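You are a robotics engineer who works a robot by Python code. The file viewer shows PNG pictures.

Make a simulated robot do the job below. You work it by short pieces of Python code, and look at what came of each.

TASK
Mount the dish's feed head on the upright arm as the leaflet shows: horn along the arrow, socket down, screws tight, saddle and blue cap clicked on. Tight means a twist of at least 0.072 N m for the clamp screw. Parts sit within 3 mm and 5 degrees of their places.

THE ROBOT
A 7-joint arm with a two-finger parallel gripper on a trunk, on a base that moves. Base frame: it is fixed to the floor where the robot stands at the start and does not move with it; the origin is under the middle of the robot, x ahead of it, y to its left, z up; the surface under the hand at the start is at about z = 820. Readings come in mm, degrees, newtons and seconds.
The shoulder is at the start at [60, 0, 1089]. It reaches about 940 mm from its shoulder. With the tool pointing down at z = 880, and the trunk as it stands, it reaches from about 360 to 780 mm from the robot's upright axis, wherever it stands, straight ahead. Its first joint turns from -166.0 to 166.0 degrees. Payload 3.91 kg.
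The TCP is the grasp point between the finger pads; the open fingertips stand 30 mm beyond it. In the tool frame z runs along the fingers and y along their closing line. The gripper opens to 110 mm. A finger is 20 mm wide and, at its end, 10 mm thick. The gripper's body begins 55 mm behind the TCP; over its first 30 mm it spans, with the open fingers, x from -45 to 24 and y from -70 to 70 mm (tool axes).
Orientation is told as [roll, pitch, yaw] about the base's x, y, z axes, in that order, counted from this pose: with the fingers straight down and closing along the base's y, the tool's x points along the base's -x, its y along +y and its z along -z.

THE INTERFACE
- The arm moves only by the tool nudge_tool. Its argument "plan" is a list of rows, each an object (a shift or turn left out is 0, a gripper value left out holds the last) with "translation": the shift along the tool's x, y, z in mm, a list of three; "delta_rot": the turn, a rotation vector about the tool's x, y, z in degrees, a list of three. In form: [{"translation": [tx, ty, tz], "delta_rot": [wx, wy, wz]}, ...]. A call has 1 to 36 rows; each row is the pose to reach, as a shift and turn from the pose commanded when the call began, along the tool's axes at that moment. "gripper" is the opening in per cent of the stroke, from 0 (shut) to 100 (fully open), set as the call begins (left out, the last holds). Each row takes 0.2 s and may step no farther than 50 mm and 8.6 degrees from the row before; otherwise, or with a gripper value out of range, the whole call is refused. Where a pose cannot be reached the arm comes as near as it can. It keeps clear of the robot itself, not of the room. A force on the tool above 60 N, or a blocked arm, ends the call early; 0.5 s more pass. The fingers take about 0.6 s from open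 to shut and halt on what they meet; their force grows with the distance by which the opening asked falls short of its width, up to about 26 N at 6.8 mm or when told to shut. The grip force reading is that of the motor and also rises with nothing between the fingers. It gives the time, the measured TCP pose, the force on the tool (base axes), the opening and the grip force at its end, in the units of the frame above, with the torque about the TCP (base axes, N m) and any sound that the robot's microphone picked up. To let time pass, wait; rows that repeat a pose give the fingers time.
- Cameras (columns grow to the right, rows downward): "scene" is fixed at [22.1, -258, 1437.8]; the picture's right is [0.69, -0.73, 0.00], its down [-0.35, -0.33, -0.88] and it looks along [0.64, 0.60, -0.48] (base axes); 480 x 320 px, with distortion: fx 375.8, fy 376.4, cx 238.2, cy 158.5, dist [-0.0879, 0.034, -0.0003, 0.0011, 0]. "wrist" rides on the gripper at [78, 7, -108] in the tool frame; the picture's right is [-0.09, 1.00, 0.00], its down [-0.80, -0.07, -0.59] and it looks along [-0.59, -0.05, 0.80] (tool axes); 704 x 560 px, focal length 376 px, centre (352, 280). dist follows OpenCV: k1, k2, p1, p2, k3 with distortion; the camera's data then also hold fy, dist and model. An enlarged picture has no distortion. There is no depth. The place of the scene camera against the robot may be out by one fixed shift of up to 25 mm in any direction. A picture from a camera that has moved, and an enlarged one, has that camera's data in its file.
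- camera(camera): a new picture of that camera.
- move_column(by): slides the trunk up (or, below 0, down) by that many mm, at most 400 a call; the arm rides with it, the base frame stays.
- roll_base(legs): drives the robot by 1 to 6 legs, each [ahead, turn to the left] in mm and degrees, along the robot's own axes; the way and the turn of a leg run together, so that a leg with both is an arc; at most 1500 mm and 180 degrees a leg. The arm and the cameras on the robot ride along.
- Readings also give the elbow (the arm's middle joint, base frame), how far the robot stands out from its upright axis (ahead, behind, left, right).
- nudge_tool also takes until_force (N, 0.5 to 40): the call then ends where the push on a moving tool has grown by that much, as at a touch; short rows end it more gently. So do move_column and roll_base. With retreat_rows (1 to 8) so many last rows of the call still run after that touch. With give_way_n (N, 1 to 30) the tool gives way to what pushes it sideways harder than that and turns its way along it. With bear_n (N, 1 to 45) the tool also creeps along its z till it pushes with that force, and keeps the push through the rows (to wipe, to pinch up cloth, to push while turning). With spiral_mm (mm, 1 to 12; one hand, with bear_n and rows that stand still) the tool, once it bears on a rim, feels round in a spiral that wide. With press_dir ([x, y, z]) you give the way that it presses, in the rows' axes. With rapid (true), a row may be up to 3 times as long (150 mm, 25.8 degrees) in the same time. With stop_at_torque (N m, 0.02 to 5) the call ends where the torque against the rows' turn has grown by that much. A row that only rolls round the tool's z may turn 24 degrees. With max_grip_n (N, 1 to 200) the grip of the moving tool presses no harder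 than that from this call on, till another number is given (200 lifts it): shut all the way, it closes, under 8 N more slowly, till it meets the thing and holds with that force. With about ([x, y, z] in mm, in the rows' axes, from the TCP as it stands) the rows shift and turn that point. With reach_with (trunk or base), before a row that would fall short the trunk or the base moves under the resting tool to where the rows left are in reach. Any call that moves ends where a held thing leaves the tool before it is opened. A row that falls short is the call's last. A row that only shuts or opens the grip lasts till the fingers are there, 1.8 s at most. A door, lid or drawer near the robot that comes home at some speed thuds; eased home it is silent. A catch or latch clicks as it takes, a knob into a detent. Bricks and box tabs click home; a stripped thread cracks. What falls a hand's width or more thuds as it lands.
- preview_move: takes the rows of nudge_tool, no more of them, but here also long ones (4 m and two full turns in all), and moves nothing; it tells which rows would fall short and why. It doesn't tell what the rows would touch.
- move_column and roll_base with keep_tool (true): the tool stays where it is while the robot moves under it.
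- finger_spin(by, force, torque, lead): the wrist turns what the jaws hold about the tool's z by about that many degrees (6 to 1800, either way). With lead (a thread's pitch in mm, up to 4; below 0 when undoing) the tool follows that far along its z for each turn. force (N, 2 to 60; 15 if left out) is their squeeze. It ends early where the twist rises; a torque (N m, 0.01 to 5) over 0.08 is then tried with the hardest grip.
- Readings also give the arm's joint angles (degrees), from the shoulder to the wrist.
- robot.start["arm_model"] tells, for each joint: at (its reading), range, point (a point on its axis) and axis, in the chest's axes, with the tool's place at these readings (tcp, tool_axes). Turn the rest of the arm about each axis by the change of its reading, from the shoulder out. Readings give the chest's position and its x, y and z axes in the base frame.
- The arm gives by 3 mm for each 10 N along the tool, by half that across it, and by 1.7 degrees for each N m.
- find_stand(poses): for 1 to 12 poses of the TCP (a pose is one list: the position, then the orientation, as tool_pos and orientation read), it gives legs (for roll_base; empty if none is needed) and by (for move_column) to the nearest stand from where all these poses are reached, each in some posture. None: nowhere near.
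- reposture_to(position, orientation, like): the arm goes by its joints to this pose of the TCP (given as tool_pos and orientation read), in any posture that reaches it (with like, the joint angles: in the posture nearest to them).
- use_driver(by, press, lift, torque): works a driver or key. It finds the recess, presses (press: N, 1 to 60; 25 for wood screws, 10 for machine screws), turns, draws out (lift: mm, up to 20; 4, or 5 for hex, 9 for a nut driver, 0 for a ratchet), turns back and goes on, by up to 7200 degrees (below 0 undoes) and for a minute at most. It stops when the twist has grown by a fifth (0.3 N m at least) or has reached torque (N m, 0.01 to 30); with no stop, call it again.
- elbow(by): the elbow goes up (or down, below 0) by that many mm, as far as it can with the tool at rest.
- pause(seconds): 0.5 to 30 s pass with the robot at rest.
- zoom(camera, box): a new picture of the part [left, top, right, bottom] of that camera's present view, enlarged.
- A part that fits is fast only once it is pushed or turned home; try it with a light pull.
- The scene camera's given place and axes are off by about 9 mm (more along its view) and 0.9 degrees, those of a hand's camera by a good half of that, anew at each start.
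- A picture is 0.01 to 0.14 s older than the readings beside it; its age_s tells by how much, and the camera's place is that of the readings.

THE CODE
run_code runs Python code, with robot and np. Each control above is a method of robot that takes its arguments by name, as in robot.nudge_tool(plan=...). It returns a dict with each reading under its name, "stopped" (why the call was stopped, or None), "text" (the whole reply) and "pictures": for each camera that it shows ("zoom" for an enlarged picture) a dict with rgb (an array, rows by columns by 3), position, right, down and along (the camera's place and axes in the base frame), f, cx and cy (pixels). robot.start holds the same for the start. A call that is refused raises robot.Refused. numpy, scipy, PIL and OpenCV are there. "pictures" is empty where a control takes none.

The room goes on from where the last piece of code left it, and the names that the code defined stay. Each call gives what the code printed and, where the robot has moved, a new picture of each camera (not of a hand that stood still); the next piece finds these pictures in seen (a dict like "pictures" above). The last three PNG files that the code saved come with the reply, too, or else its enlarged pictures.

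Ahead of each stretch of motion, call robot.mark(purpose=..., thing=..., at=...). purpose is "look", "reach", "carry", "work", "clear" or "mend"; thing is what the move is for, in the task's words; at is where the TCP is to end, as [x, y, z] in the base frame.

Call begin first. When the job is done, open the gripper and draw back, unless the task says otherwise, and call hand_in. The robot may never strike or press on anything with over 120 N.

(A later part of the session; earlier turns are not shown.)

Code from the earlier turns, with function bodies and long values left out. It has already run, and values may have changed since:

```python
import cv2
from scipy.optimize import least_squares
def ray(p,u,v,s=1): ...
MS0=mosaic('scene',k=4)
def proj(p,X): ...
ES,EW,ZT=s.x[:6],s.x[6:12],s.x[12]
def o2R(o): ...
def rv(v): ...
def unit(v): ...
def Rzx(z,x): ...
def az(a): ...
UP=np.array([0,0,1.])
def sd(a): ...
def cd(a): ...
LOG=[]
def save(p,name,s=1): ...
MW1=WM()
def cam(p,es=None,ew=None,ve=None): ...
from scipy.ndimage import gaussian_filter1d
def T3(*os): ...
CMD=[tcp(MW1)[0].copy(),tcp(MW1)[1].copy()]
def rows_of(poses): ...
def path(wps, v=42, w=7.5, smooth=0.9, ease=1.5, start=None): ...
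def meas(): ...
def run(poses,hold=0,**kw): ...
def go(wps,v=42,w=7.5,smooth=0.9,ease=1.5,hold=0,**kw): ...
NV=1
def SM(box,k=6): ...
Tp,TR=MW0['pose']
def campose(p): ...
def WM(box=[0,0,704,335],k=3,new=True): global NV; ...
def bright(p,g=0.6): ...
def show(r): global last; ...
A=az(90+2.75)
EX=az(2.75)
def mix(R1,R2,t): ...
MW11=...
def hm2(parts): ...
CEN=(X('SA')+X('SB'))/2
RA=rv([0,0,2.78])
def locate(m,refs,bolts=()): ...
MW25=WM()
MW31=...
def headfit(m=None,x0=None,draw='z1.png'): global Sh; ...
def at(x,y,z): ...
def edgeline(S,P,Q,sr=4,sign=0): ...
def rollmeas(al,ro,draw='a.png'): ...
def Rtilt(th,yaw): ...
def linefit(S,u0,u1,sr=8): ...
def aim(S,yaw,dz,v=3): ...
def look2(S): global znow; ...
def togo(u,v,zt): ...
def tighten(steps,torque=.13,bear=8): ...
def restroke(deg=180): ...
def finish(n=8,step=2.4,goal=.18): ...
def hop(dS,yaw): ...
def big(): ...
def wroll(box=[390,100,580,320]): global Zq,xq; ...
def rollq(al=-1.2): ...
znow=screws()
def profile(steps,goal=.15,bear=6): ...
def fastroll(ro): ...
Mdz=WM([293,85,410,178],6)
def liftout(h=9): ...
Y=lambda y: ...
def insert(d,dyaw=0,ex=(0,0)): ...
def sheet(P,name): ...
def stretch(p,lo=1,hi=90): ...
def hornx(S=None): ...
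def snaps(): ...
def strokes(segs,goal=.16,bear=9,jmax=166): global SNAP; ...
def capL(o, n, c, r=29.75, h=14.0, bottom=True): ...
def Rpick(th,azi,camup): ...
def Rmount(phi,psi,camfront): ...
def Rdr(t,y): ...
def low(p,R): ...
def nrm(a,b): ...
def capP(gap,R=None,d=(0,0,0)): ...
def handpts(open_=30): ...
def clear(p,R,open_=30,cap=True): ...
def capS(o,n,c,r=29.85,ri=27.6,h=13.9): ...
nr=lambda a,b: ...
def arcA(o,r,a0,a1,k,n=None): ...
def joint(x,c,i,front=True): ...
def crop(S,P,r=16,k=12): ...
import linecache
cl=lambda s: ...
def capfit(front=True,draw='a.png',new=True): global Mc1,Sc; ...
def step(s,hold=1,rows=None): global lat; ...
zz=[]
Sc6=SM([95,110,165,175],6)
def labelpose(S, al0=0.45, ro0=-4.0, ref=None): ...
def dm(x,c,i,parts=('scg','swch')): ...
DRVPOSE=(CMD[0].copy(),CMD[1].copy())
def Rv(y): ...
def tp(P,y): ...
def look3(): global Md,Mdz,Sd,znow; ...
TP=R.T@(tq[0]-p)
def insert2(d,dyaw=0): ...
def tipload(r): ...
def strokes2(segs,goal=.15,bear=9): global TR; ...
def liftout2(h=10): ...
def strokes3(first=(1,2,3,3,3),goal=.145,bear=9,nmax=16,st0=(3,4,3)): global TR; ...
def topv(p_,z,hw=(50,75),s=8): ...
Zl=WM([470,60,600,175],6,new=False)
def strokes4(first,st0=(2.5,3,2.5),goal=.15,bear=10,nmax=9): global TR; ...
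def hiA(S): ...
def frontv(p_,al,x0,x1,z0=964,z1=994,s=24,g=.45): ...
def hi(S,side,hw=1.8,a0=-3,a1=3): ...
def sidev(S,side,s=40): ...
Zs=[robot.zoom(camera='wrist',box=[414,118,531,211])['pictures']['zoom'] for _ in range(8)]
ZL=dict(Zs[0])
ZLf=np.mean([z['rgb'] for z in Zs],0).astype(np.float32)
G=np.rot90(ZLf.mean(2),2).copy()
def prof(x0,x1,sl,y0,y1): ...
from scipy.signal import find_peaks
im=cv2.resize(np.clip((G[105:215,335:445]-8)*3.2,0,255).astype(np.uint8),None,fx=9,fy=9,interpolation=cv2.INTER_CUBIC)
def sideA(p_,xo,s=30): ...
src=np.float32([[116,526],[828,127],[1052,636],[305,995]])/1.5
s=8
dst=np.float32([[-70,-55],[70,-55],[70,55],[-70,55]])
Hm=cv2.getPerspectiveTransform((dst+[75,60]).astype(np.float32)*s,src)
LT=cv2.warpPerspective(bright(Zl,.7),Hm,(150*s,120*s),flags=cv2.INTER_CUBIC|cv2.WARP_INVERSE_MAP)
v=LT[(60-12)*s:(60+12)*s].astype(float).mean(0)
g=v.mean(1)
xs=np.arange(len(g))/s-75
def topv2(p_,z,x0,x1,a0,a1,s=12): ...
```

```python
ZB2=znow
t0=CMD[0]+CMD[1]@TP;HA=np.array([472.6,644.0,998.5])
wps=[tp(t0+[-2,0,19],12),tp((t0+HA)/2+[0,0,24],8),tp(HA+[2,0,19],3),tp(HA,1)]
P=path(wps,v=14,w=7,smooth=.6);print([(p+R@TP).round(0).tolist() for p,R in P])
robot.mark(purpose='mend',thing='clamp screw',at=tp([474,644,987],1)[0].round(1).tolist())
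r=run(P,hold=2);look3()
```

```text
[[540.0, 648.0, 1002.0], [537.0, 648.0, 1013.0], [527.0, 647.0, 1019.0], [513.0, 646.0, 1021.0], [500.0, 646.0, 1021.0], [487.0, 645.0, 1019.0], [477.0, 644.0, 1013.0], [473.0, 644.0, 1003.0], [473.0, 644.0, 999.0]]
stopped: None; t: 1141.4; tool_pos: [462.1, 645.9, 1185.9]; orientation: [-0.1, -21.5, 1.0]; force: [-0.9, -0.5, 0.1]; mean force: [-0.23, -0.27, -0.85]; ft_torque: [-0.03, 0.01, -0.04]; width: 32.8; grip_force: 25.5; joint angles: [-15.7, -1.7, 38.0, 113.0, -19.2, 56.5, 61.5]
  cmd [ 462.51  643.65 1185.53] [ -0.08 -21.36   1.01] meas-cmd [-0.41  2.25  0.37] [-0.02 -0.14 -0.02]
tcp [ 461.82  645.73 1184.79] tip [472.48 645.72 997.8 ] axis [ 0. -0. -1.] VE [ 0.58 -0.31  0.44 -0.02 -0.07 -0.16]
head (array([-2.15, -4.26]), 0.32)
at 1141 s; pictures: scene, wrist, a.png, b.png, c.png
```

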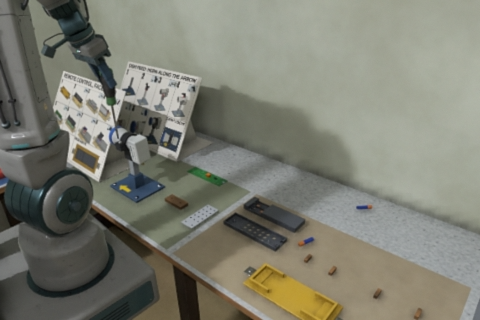

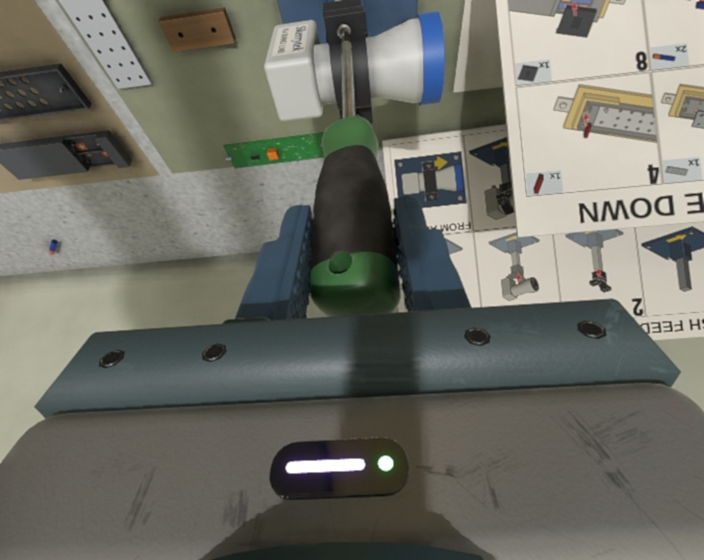

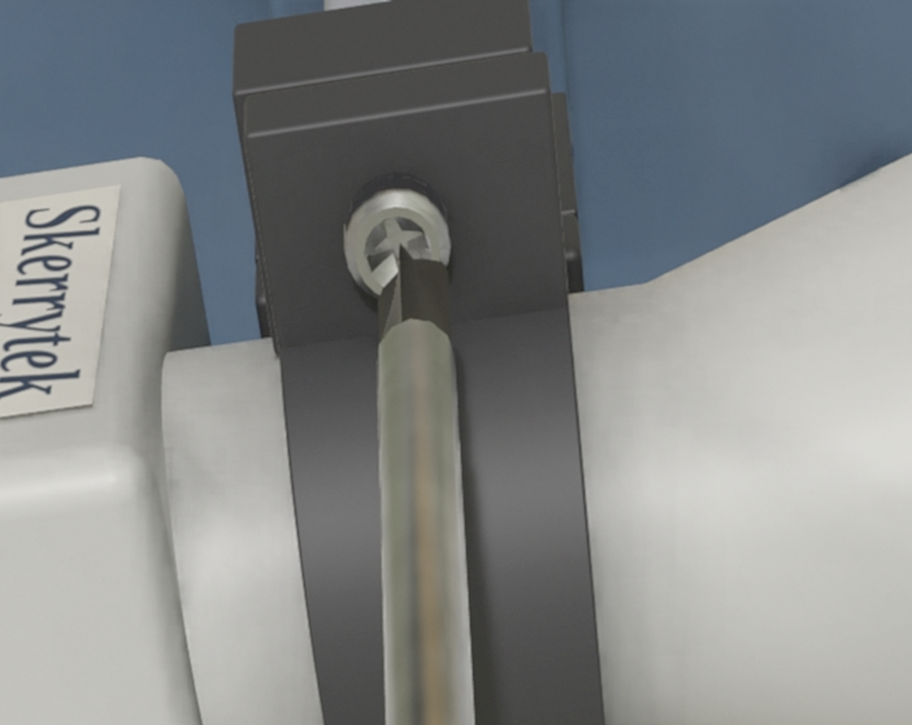

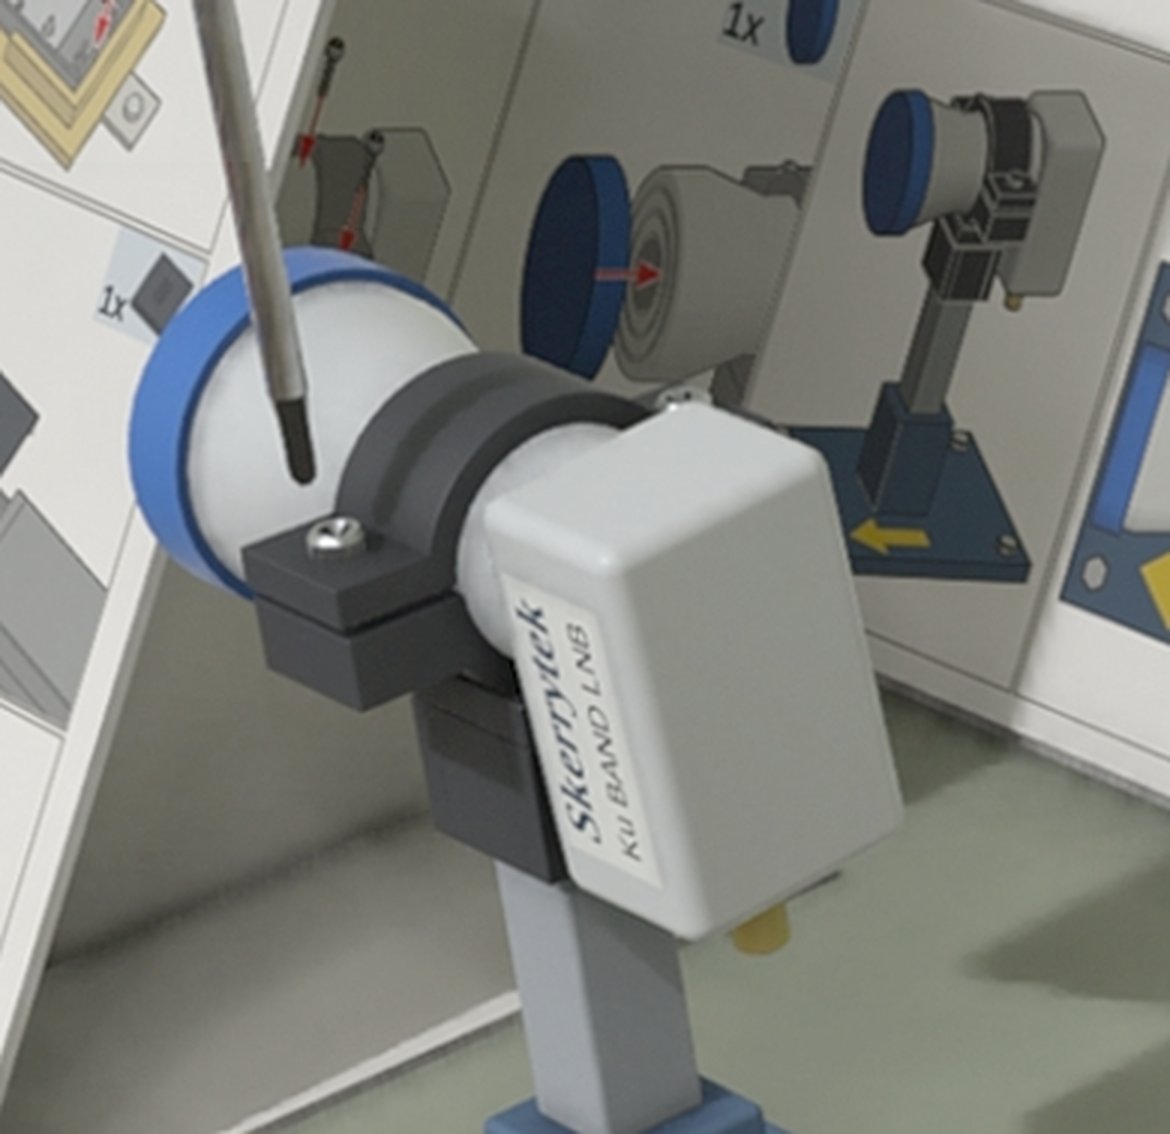

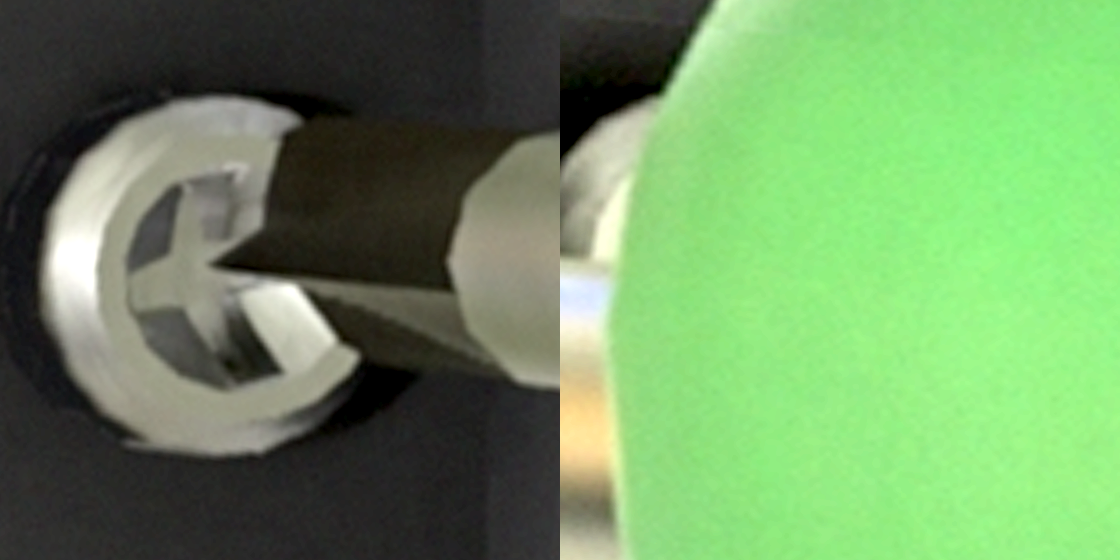

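```python
tq=T3((Mdz,414,268,1.3),(Sd,304,485,3));sq=T3((Mdz,398,254,1.3),(Sd,336,531,3));print(tq,sq,sq[0]-tq[0])
def strokes5(segs,goal=.165,bear=11):
    global TR
    r=last;TR=[]
    for st in segs:
        a=np.cumsum(st);R=o2R(r['orientation']);dn=R.T@-UP;sh=R.T@(np.clip(tipload(r)[0],-1.5,1.5)*.7)
        if r['joint angles'][6]+a[-1]*1.1>168: break
        rows=[{'translation':[float(v) for v in sh*min(1,(i+1)/2)+dn*.8*t/360],'delta_rot':[float(v) for v in dn*t]} for i,t in enumerate(a)]
        r=robot.nudge_tool(plan=rows,about=[float(v) for v in TP],bear_n=bear,press_dir=[float(v) for v in dn],stop_at_torque=float(np.clip(.23-(TR[-1] if TR else 0),.1,.23)))
        Fl,Tz=tipload(r);TR.append(Tz)
        print(r['t'],r['orientation'],'tip',(np.array(r['tool_pos'])+o2R(r['orientation'])@TP).round(1),'Fz',r['force'][2],'Fl',Fl[:2].round(1),'Tz %.3f'%Tz,str(r['stopped'])[:50],r.get('heard'))
        if Tz>=goal+.03 or (len(TR)>1 and np.mean(TR[-2:])>=goal) or r.get('heard') or r['stopped']: break
    show(r);CMD[0],CMD[1]=meas();return r
r=insert2((sq[0]-tq[0])*[.7,.6,1],dyaw=2)
tipr=meas()[0]+meas()[1]@TP;dz=tipr[2]-sq[0][2];print('depth',dz,tipr,tipload(r))
if r['stopped'] and dz<-1.0:
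    r=strokes5([(1,2,3,4,4,4,3),(4,5,5,4)]+[(4,4,4)]*4);r=liftout2(12)
look3();print(hi(Sd,0));rollmeas(-1.2,-4.3,None)
```

```text
(array([471.16, 645.83, 998.58]), [0.26, 0.26]) (array([474.13, 644.35, 989.9 ]), [0.08, 0.08]) [ 2.96 -1.48 -8.68]
stopped: stopped in row 14: the force on the tool changed by as much as was asked; the commanded pose now lies on the row's line, as far along as the tool got; t: 1144.8; tool_pos: [463.8, 642.7, 1175.0]; orientation: [0.2, -21.7, 2.7]; force: [0.4, 0.8, 0.4]; ft_torque: [0.1, 0.03, 0.02]; width: 32.8; grip_force: 25.6; joint angles: [-15.4, -1.6, 37.4, 114.8, -19.1, 53.6, 59.5]
  cmd [ 463.8  642.7 1175. ] [  0.2 -21.7   2.7] meas-cmd [0. 0. 0.] [0. 0. 0.]
depth -1.859997383245286 [474.95 644.26 988.04] (array([-0.18,  0.53,  0.  ]), np.float64(0.013786749631942931))
1147.0 [-0.2, -21.7, -17.6] tip [474.3 644.  987.2] Fz 9.9 Fl [-0.3 -0.2] Tz 0.134 None None
1149.0 [0.0, -21.4, -35.5] tip [473.9 643.3 987.1] Fz 7.7 Fl [-0.4 -0.9] Tz 0.170 None None
1150.5 [-0.2, -22.1, -47.7] tip [474.  642.4 986.8] Fz 11.8 Fl [-0.4  0.2] Tz 0.152 None None
1152.1 [-0.2, -21.8, -59.7] tip [474.9 642.4 986.5] Fz 9.0 Fl [-0.2 -0.1] Tz 0.112 None None
1153.5 [-0.4, -21.5, -71.4] tip [473.  642.5 988.1] Fz 9.8 Fl [-0.3  0.3] Tz 0.232 None None
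stopped: None; t: 1153.5; tool_pos: [470.4, 652.8, 1175.1]; orientation: [-0.4, -21.5, -71.4]; force: [0.2, 0.1, 9.8]; ft_torque: [-0.04, 0.03, 0.23]; width: 32.8; grip_force: 25.8; joint angles: [-27.2, 16.0, 33.0, 96.1, -24.5, 86.0, 136.4]
stopped: None; t: 1154.9; tool_pos: [469.8, 654.0, 1183.0]; orientation: [-0.3, -21.6, -69.5]; force: [-0.6, 0.4, -1.0]; ft_torque: [0.01, 0.0, 0.04]; width: 32.8; grip_force: 26.0; joint angles: [-27.2, 15.3, 33.2, 95.4, -24.7, 86.9, 134.3]
  cmd [ 469.95  652.68 1187.1 ] [ -0.4 -21.5 -68.9] meas-cmd [-0.15  1.32 -4.1 ] [-0.06 -0.12 -0.56]
tcp [ 471.59  653.85 1183.07] tip [475.08 643.32 996.1 ] axis [-0.   -0.01 -1.  ] VE [ 0.2   0.73 -1.24 -0.01 -0.04 -0.09]
head (array([-2.46, -4.35]), 0.28)
(-0.423, -0.002)
label rear edge roll -4.80 res 0.05
box left roll -4.55 res 0.05
box right roll -4.55 res 0.05
post left roll -0.16 res 0.05
post right roll -0.19 res 0.05
post mid roll 0.13 res 0.15
at 1155 s; pictures: scene, wrist, a.png, b.png, c.png
```

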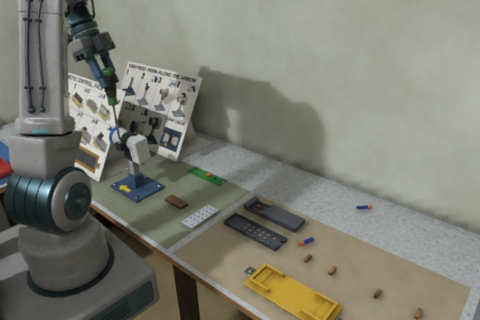

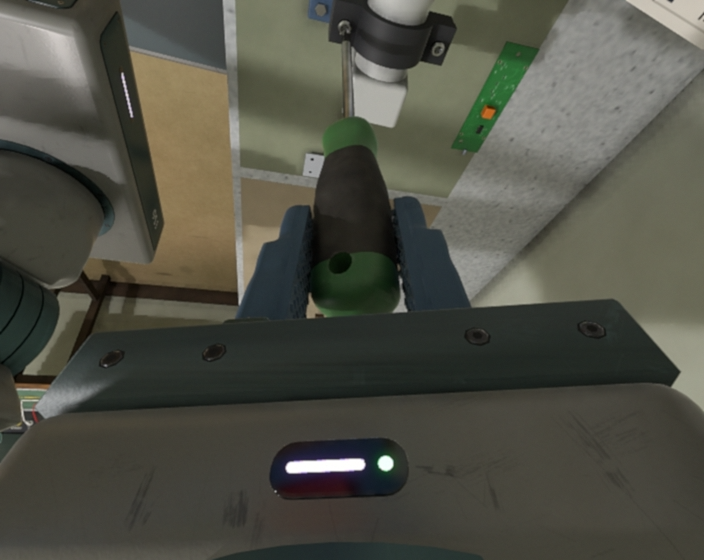

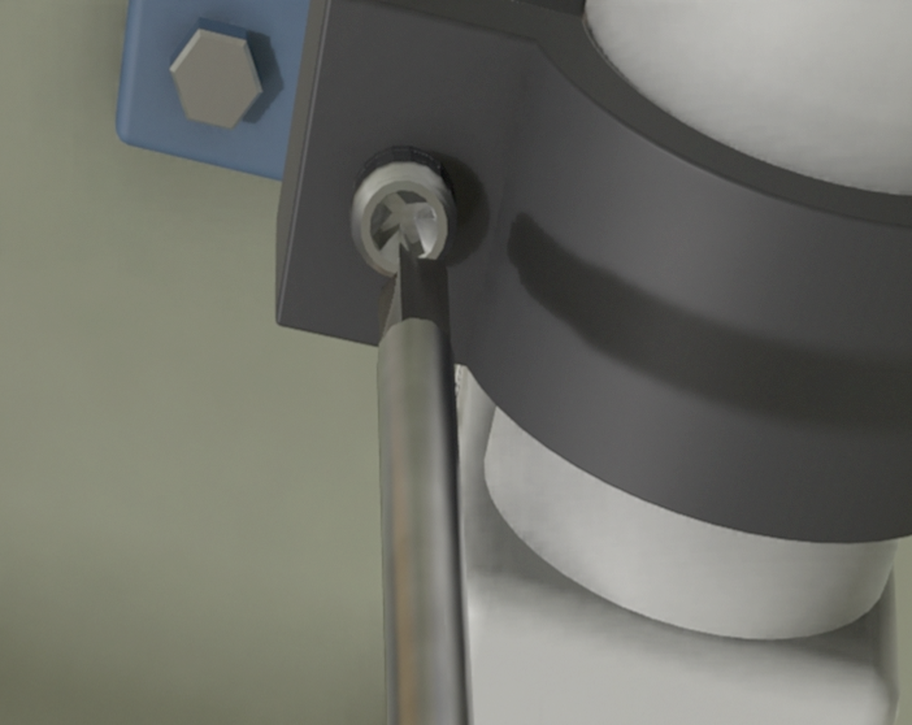

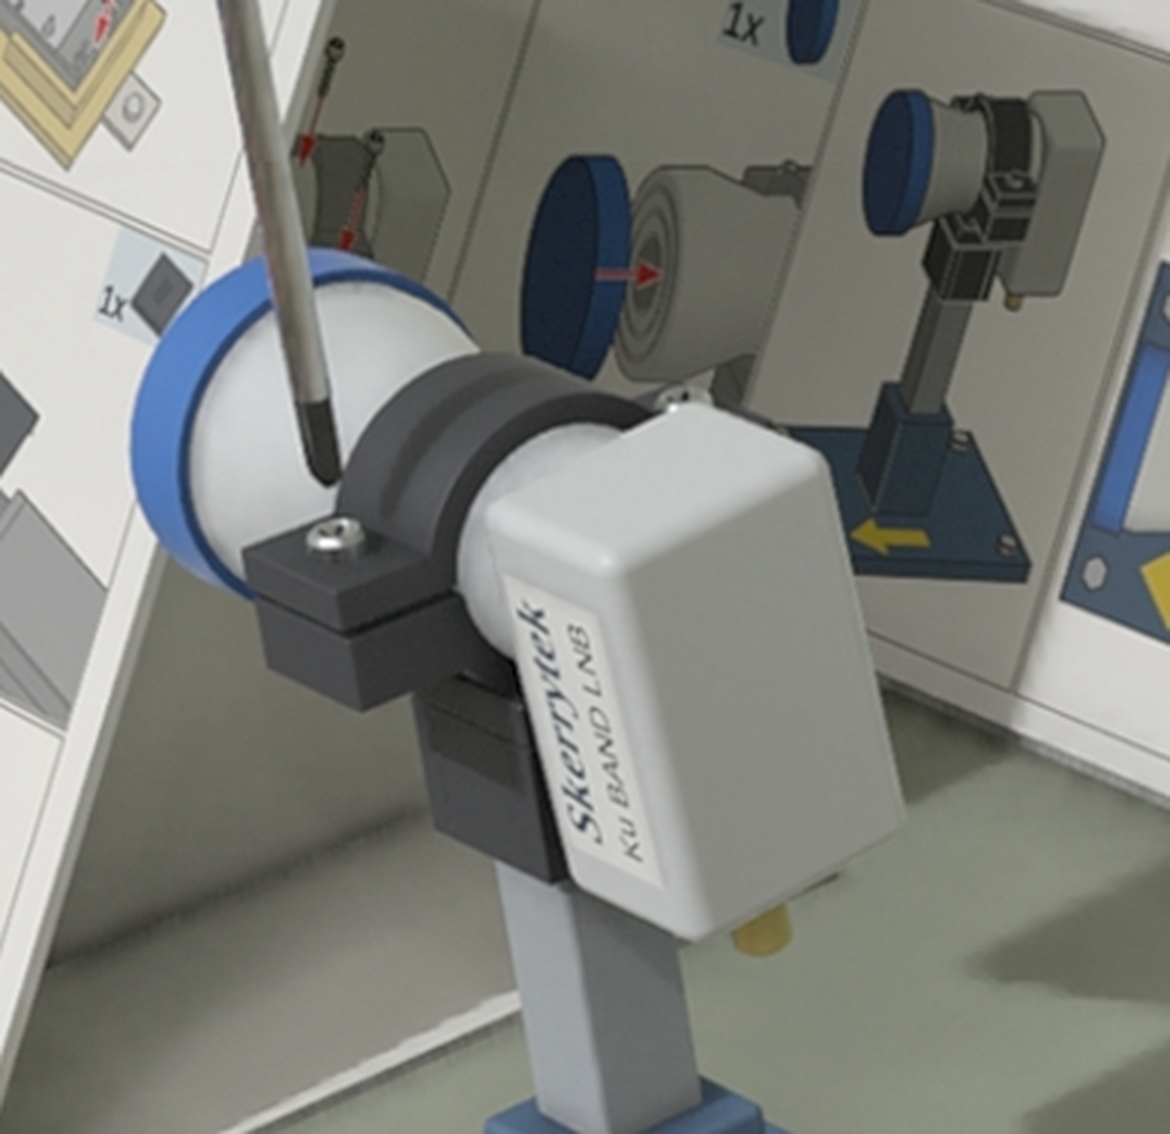

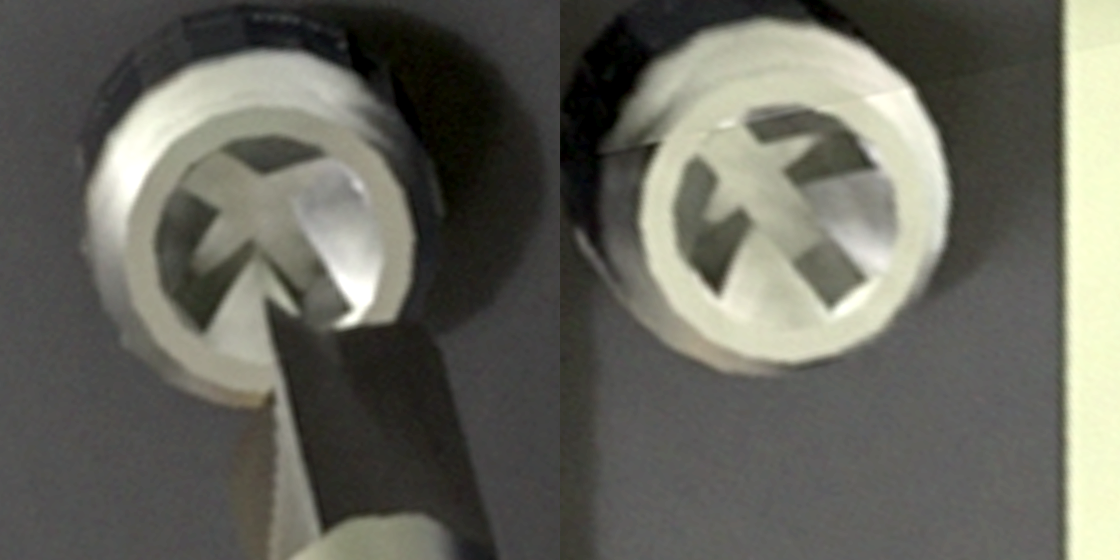

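```python
ZFIN2=znow;SFIN2=Sd
t0=CMD[0]+CMD[1]@TP
wps=[tp(t0+[0,-3,30],-57),tp([500,590,1035],-15),tp([570,520,1000],35),tp([620,500,920],78)]
P=path(wps,v=30,w=8,ease=1.5);print(len(P),[(p+R@TP).round(0).tolist() for p,R in P])
t=robot.preview_move(plan=rows_of(P))['text'];print(t)
if t.startswith('every'):
    robot.mark(purpose='carry',thing='screwdriver',at=DRVPOSE[0].round(1).tolist())
    r=run(P,hold=1);Mr=WM([0,0,704,420],2);save(bright(Mr,.8),'a.png',.9)
```

```text
20 [[473.0, 642.0, 1006.0], [474.0, 638.0, 1020.0], [478.0, 632.0, 1029.0], [482.0, 623.0, 1032.0], [488.0, 613.0, 1033.0], [493.0, 604.0, 1033.0], [499.0, 595.0, 1033.0], [507.0, 585.0, 1031.0], [517.0, 574.0, 1027.0], [528.0, 563.0, 1021.0], [539.0, 552.0, 1016.0], [550.0, 541.0, 1010.0], [561.0, 530.0, 1004.0], [571.0, 522.0, 995.0], [581.0, 516.0, 982.0], [590.0, 513.0, 968.0], [600.0, 509.0, 953.0], [609.0, 505.0, 938.0], [617.0, 501.0, 925.0], [620.0, 500.0, 920.0]]
every row is in reach
stopped: None; t: 1159.4; tool_pos: [617.2, 489.5, 1103.7]; orientation: [-0.1, -21.5, 77.4]; force: [0.8, -0.1, -0.9]; ft_torque: [-0.01, 0.01, 0.02]; width: 32.8; grip_force: 25.3; joint angles: [-2.7, 13.0, 8.0, 109.8, 23.2, 51.0, -81.0]
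  cmd [ 618.08  490.09 1107.03] [ -0.08 -21.36  78.01] meas-cmd [-0.88 -0.59 -3.33] [ 0.13 -0.05 -0.62]
at 1159 s; pictures: scene, wrist, a.png
```

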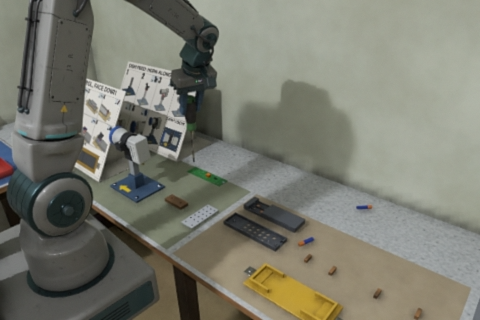

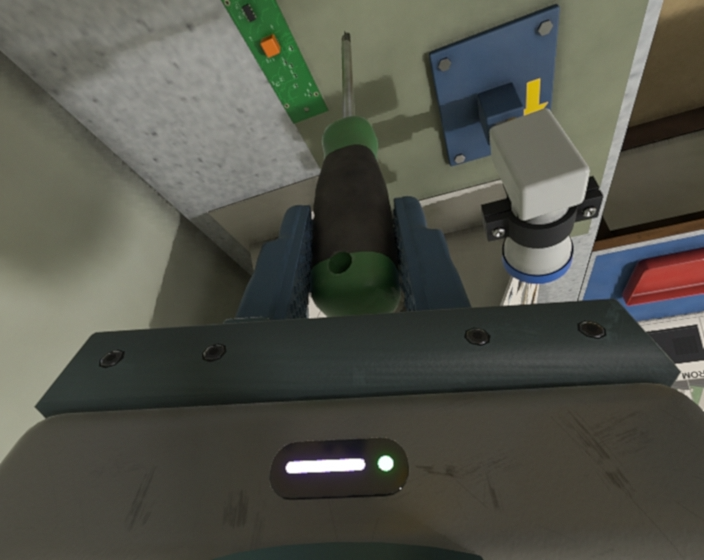

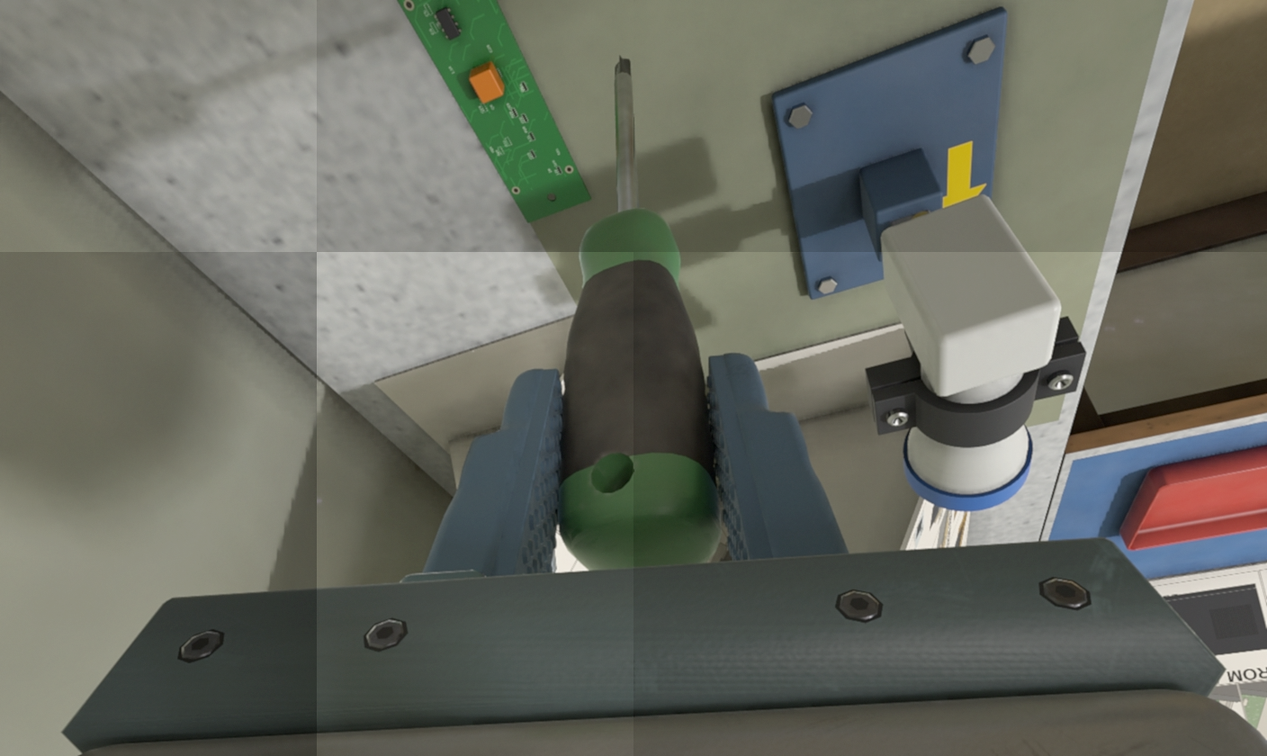

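```python
locate(Mr,[MW31,MW1,MW25,MW11,MS0])
Zr=WM([420,0,620,300],6,new=False);save(np.rot90(bright(Zr,.7),2).copy(),'a.png',.7)
xh=headfit(Mr,draw='b.png')
```

```text
(41, 157) 7 median 0.39; (1, 157) 55 median 0.17; (24, 157) 2 median 0.2; (10, 157) 6 median 0.12; ('S', 157) 86 median 0.18; 
ES [ -8.23  -0.02 -14.32   0.41  -0.     0.93] EW [-0.19  6.02 -3.42  0.13 -0.2   0.02] ZT 819.49
{157: array([ 0.65, -0.12, -0.3 , -0.01, -0.13,  0.06])}
[ 618.11  490.08 1102.68] [ -0.17 -21.4   77.38]
fit [506.76 644.07 978.81   0.02  -4.7    0.18] median px 0.31 n [61, 66]
head offset (across, along, up) [-0.11 -1.69 -0.21] pitch, roll, yaw [-0.2  -4.7   0.18]
at 1159 s; pictures: a.png, b.png
```

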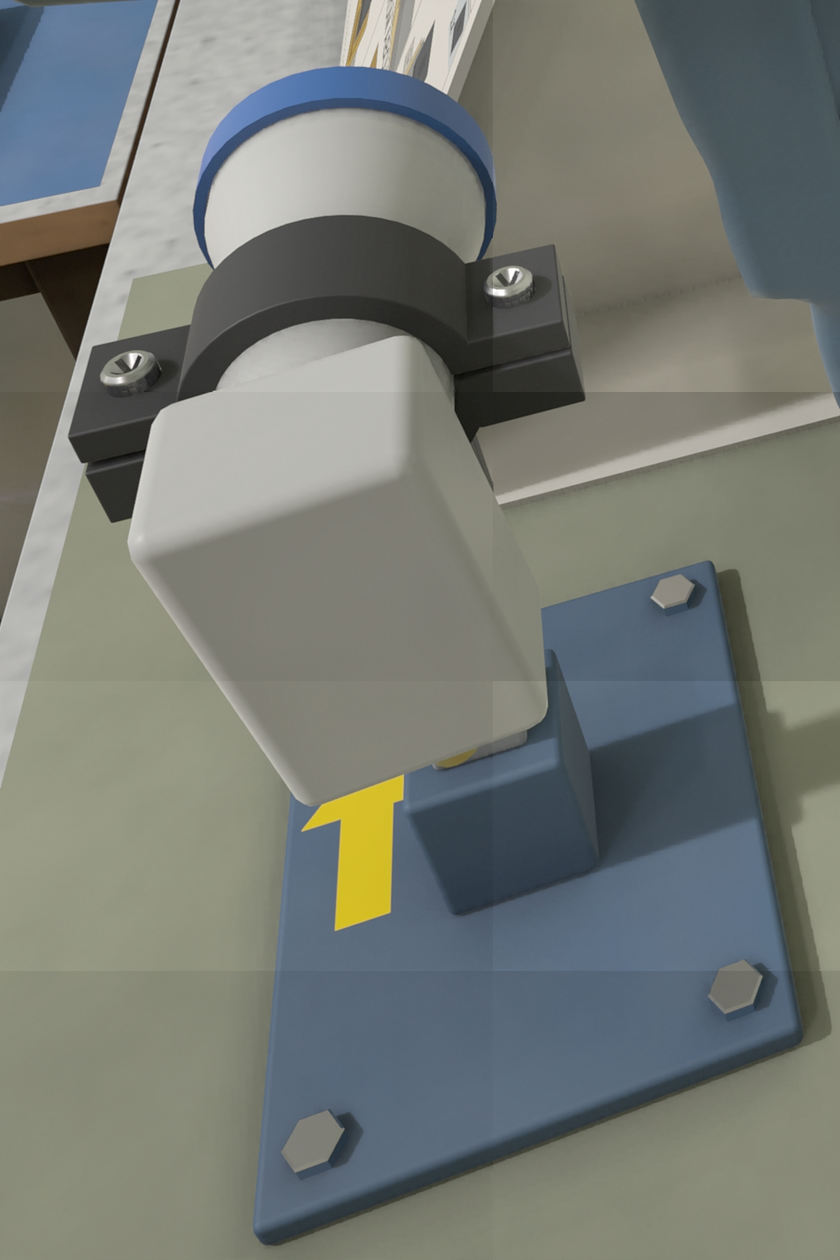

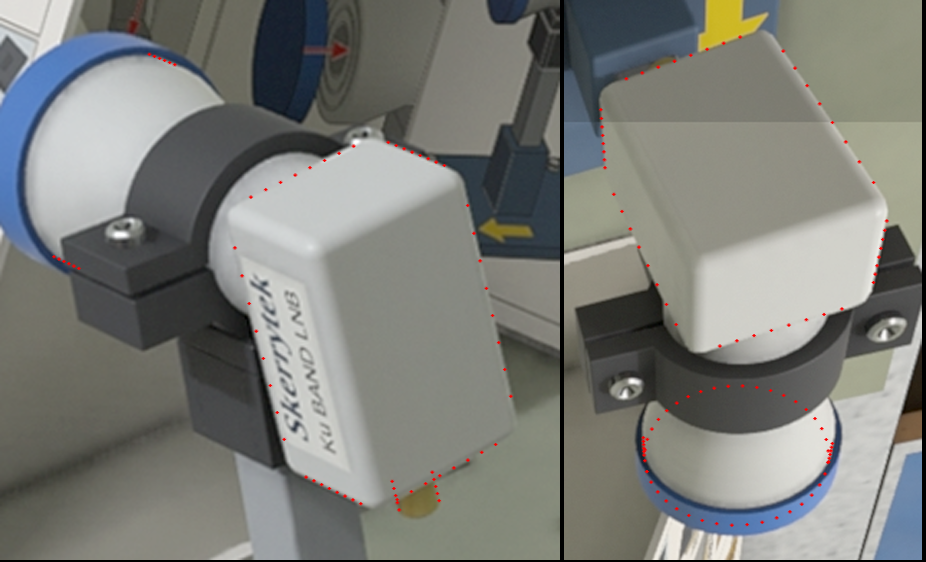

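```python
def eline(S,P,Q,sr=5,g=None):
    c=cam(S);U=proj(c,np.linspace(P,Q,120));t=unit(U[-1]-U[0]);n=np.array([t[1],-t[0]])
    for r_ in (sr,1.5,1.2):
        s=np.arange(-r_-.5,r_+.51,.05);Qq=(U[:,None]+s[None,:,None]*n).astype(np.float32)
        I=np.stack([map_coordinates(g[...,k],[Qq[...,1],Qq[...,0]],order=3,prefilter=False) for k in range(3)],-1)
        d=np.linalg.norm(I[:,20:]-I[:,:-20],axis=2);e=s[10:-10][d.argmax(1)];k=np.linspace(-1,1,120)
        ab=least_squares(lambda q:q[0]+q[1]*k-e,[np.median(e),0],loss='cauchy',f_scale=.2);U=U+(ab.x[0]+ab.x[1]*k)[:,None]*n
    N=unit(np.cross(ray(c,*U[0],1)[1],ray(c,*U[-1],1)[1]));return N,np.linalg.norm(U[-1]-U[0]),np.median(np.abs(ab.fun)),U
from scipy.ndimage import map_coordinates
def lines(S,segs,name):
    g=cv2.GaussianBlur(bright(S,.9).astype(np.float32),(0,0),.7);im=bright(S,.7).copy();out=[]
    for P,Q,ax in segs:
        N,L_,e,U=eline(S,np.array(P),np.array(Q),6,g);out.append((N,L_,e,ax))
        for u in U[::8]: cv2.circle(im,tuple((u*16).astype(int)),20,(255,0,0),-1,cv2.LINE_AA,4)
    save(im,name,min(1.8,1100/im.shape[0]));return out
def boxsegs(S):
    Rh=rv(xh[3:]);o=[]
    for L_ in hm2(['b'])(xh,cam(S),0):
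        L_=np.array(L_);d=RA.T@Rh.T@unit(L_[-1]-L_[0]);o.append((L_[0],L_[-1],int(np.abs(d).argmax())))
    return o
def solve(ls,x0=(0,0,0)):
    f=lambda x:np.array([np.degrees(N@(rv(RA@x)@RA[:,ax]))*(L_/200)**1.5/max(e/.08,1) for N,L_,e,ax in ls]+list((np.array(x)-x0)*.02))
    s=least_squares(f,np.array(x0,float),loss='soft_l1',f_scale=.05);print('pitch, roll, yaw',s.x,[(ax,round(L_),round(e,2),round(float(np.degrees(N@(rv(RA@s.x)@RA[:,ax]))),2)) for N,L_,e,ax in ls]);return s.x
Sr=SM([95,110,175,205],6)
zt=ZT+8
lw=lines(Zr,boxsegs(Zr)+[(at(-48,-70,ZT),at(48,-70,ZT),0),(at(-54.7,-62,zt),at(-54.7,-5,zt),1),(at(55,-60,ZT),at(55,62,ZT),1),(at(8,69.5,zt),at(50,69.5,zt),0),(at(20,-13,966),at(41,-13,966),0),(at(-15.6,-15.6,ZT+12),at(-15.6,-15.6,ZT+40),2)],'a.png')
ls=lines(Sr,boxsegs(Sr)+[(at(-10,10,895),at(-10,10,920),2),(at(10,-10,878),at(10,-10,905),2),(at(-10,-10,880),at(-10,-10,915),2),(at(-48,-70,ZT),at(48,-70,ZT),0),(at(-55,-62,ZT),at(-55,62,ZT),1),(at(54.5,-62,zt),at(54.5,0,zt),1),(at(-48,69.5,zt),at(0,69.5,zt),0)],'b.png')
for nm,l in(('head wrist',lw[:6]),('head scene',ls[:6]),('head both',lw[:6]+ls[:6])): print(nm);solve(l,(0,-4.5,0))
for nm,l in(('base wrist',lw[6:]),('base scene',ls[6:]),('base both',lw[6:]+ls[6:])): print(nm);solve(l)
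```

```text
head wrist
pitch, roll, yaw [ 0.1  -4.63  0.24] [(2, 333, np.float64(0.05), -0.0), (2, 302, np.float64(0.15), 0.03), (0, 266, np.float64(0.15), -0.06), (0, 253, np.float64(0.2), 0.14), (1, 122, np.float64(0.05), 0.05), (1, 131, np.float64(0.05), -0.04)]
head scene
pitch, roll, yaw [ 0.38 -4.78  0.66] [(2, 96, np.float64(0.1), 0.04), (2, 95, np.float64(0.1), -0.04), (0, 57, np.float64(0.63), 10.02), (0, 55, np.float64(0.25), -1.01), (1, 30, np.float64(0.0), -0.31), (1, 29, np.float64(0.05), 0.21)]
head both
pitch, roll, yaw [ 0.11 -4.62  0.24] [(2, 333, np.float64(0.05), -0.0), (2, 302, np.float64(0.15), 0.03), (0, 266, np.float64(0.15), -0.07), (0, 253, np.float64(0.2), 0.14), (1, 122, np.float64(0.05), 0.05), (1, 131, np.float64(0.05), -0.04), (2, 96, np.float64(0.1), 0.05), (2, 95, np.float64(0.1), -0.02), (0, 57, np.float64(0.63), 9.71), (0, 55, np.float64(0.25), -1.37), (1, 30, np.float64(0.0), -0.2), (1, 29, np.float64(0.05), 0.27)]
base wrist
pitch, roll, yaw [-0.11  0.03  0.  ] [(0, 728, np.float64(0.15), -0.01), (1, 374, np.float64(0.1), -0.0), (1, 593, np.float64(0.2), 0.01), (0, 227, np.float64(0.05), 0.03), (0, 166, np.float64(0.05), 0.22), (2, 113, np.float64(0.35), -0.41)]
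base scene
pitch, roll, yaw [-0.09 -0.02 -0.11] [(2, 45, np.float64(0.05), -0.06), (2, 47, np.float64(0.05), 0.2), (2, 62, np.float64(0.1), -0.09), (0, 176, np.float64(0.15), 0.02), (1, 170, np.float64(0.05), -0.0), (1, 85, np.float64(0.1), 0.04), (0, 87, np.float64(0.05), -0.05)]
base both
pitch, roll, yaw [-0.03 -0.   -0.02] [(0, 728, np.float64(0.15), -0.01), (1, 374, np.float64(0.1), -0.01), (1, 593, np.float64(0.2), 0.03), (0, 227, np.float64(0.05), 0.02), (0, 166, np.float64(0.05), 0.21), (2, 113, np.float64(0.35), -0.47), (2, 45, np.float64(0.05), -0.01), (2, 47, np.float64(0.05), 0.24), (2, 62, np.float64(0.1), -0.04), (0, 176, np.float64(0.15), -0.02), (1, 170, np.float64(0.05), -0.04), (1, 85, np.float64(0.1), 0.02), (0, 87, np.float64(0.05), -0.09)]
at 1159 s; pictures: a.png, b.png
```

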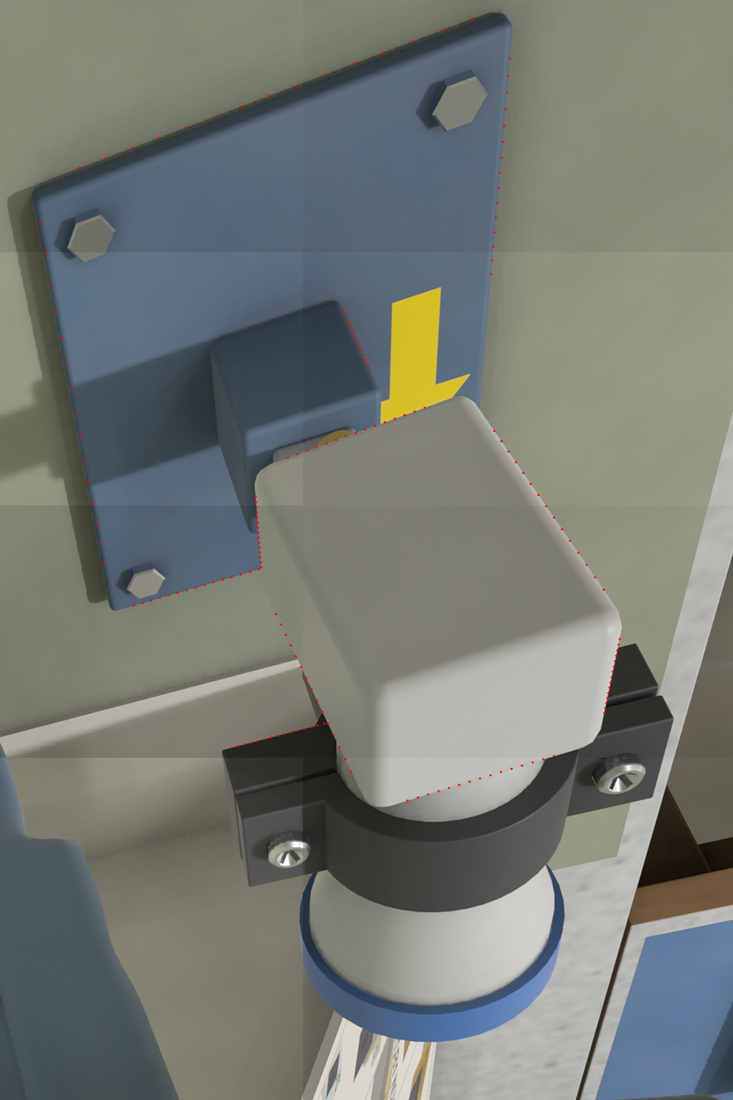

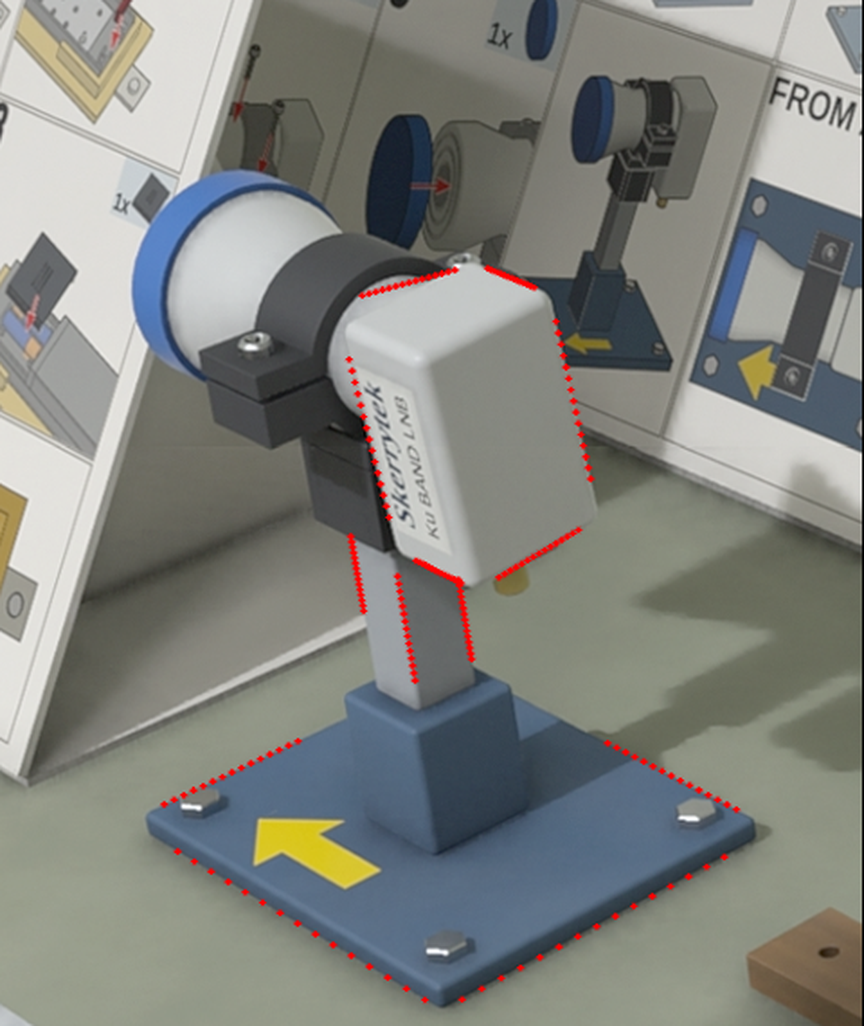

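```python
Rd=Rzx(az(272.6)*cd(24)-UP*sd(24),UP);Pd=np.array([810.6,402,842.5]);R1=CMD[1].copy()
wps=[((720,440,1045),mix(R1,Rd,.5)),(Pd+[-8,-4,85],mix(R1,Rd,.96)),(Pd+[0,0,14],Rd)]
P=path(wps,v=32,w=6.5,ease=2.5);print([(p+R@TP).round(0).tolist() for p,R in P])
t=robot.preview_move(plan=rows_of(P))['text'];print(t)
if t.startswith('every'):
    r=run(P)
    r=go([(Pd+[0,0,-6],Rd)],v=2.5,until_force=2.5)
Sv=SM([230,130,350,210],5);save(Sv,'a.png',2)
```

```text
[[623.0, 494.0, 918.0], [630.0, 478.0, 913.0], [643.0, 451.0, 906.0], [657.0, 423.0, 901.0], [671.0, 396.0, 898.0], [685.0, 370.0, 897.0], [700.0, 345.0, 899.0], [714.0, 321.0, 899.0], [729.0, 299.0, 898.0], [743.0, 279.0, 896.0], [757.0, 261.0, 895.0], [772.0, 244.0, 895.0], [786.0, 231.0, 895.0], [800.0, 220.0, 892.0], [810.0, 215.0, 879.0], [815.0, 215.0, 858.0], [818.0, 216.0, 843.0], [819.0, 216.0, 838.0]]
every row is in reach
stopped: None; t: 1163.5; tool_pos: [808.2, 400.9, 853.3]; orientation: [0.2, 66.0, 92.0]; force: [-0.1, 0.2, -0.4]; ft_torque: [0.08, -0.03, 0.0]; width: 32.8; grip_force: 25.8; joint angles: [-28.5, 79.9, -17.6, 49.8, -43.3, 82.8, -52.5]
  cmd [810.6 402.  856.5] [-0.  66.  92.6] meas-cmd [-2.4 -1.1 -3.2] [-0.    0.08 -0.78]
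stopped: stopped in row 6: the force on the tool changed by as much as was asked; the commanded pose now lies on the row's line, as far along as the tool got; t: 1165.3; tool_pos: [809.3, 399.7, 843.9]; orientation: [0.2, 66.0, 92.1]; force: [0.0, -1.0, 0.0]; ft_torque: [0.03, 0.0, 0.01]; width: 32.8; grip_force: 25.7; joint angles: [-28.1, 81.2, -17.6, 48.5, -43.2, 82.8, -52.5]
  cmd [809.3 399.7 843.9] [ 0.2 66.  92.1] meas-cmd [0. 0. 0.] [0. 0. 0.]
at 1165 s; pictures: scene, wrist, a.png
```

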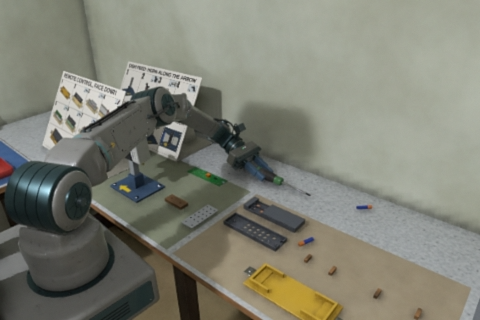

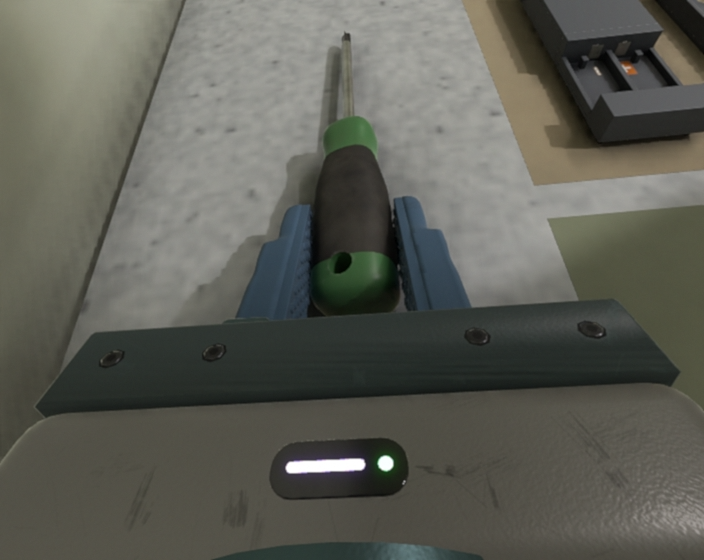

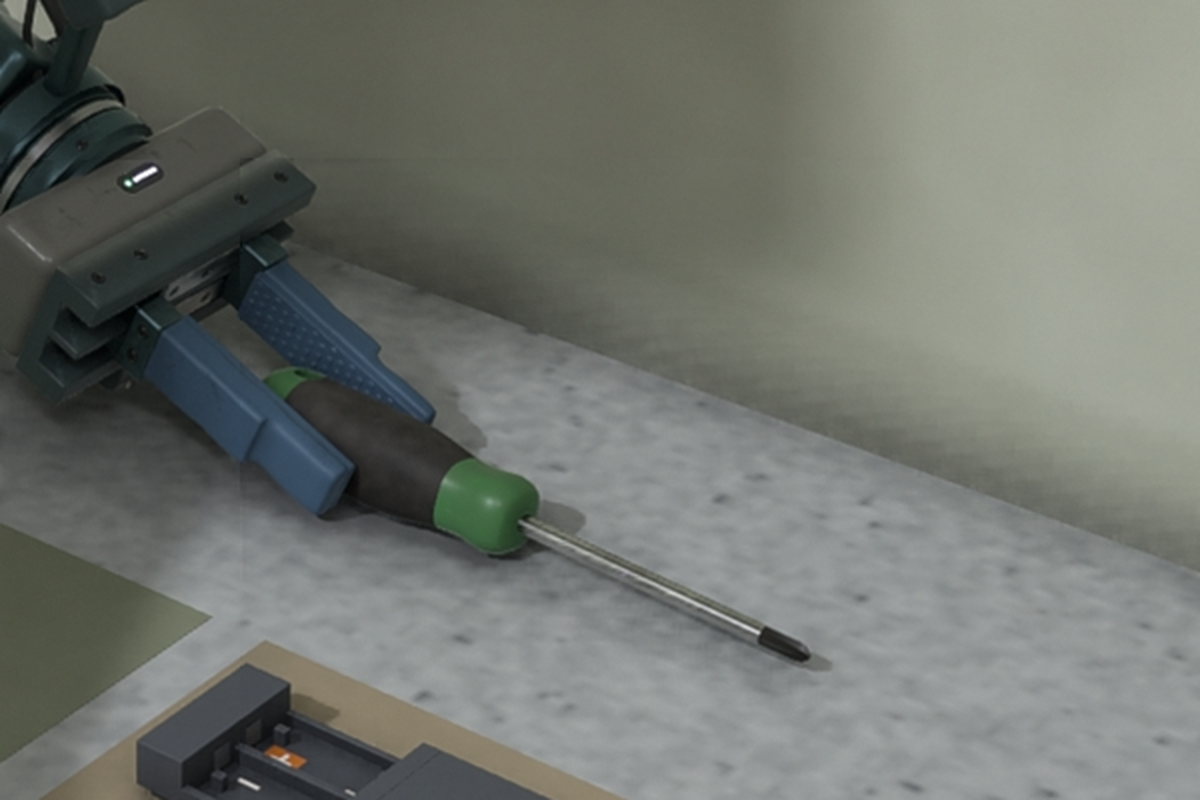

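```python
robot.mark(purpose='clear',thing='screwdriver',at=[750,370,1050])
R1=CMD[1].copy()
P=[(CMD[0].copy(),R1)]*3+path([(CMD[0]+[0,0,55],R1),((750,370,1050),mix(R1,Y(90),.45))],v=28,w=6,ease=2)
r=run(P,gripper=70)
Sf=SM([95,110,175,205],6);save(bright(Sf,.8),'a.png',2)
print('head',labelpose(SFIN2),labelpose(Sf),'screw A',hi(SFIN2,0),hi(Sf,0));rollmeas(-1.5,-4.6,None)
Sall=SM([0,0,480,320],3);save(np.concatenate([cv2.resize(MS0['rgb'],(1440,960),interpolation=cv2.INTER_AREA)[170:,150:],Sall['rgb'][170:960,150:1440]]),'b.png',.85)
print([(l['t'],l['heard']) for l in LOG if 'heard' in l])
```

```text
stopped: None; t: 1168.6; tool_pos: [749.2, 368.0, 1052.2]; orientation: [-0.6, 36.5, 91.0]; force: [1.7, 0.3, 0.6]; ft_torque: [0.02, -0.01, 0.03]; width: 76.6; grip_force: 0.0; joint angles: [-20.2, 39.9, -9.2, 80.4, -31.9, 70.6, -65.2]
  cmd [ 750.  370. 1050.] [-0.29 36.3  90.9 ] meas-cmd [-0.8 -2.   2.2] [-0.2  -0.25  0.28]
head (array([-2.46, -4.35]), 0.28) (array([-2.42, -4.36]), 0.23) screw A (-0.423, -0.002) (-0.432, -0.019)
label rear edge roll -4.74 res 0.05
box left roll -4.51 res 0.05
box right roll -4.55 res 0.10
post left roll -0.31 res 0.03
post right roll -0.11 res 0.05
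post mid roll 0.13 res 0.15
[(28.3, 'snap'), (1023.9, 'snap'), (1033.1, 'pop'), (1043.6, 'snap')]
at 1169 s; pictures: scene, wrist, a.png, b.png
```

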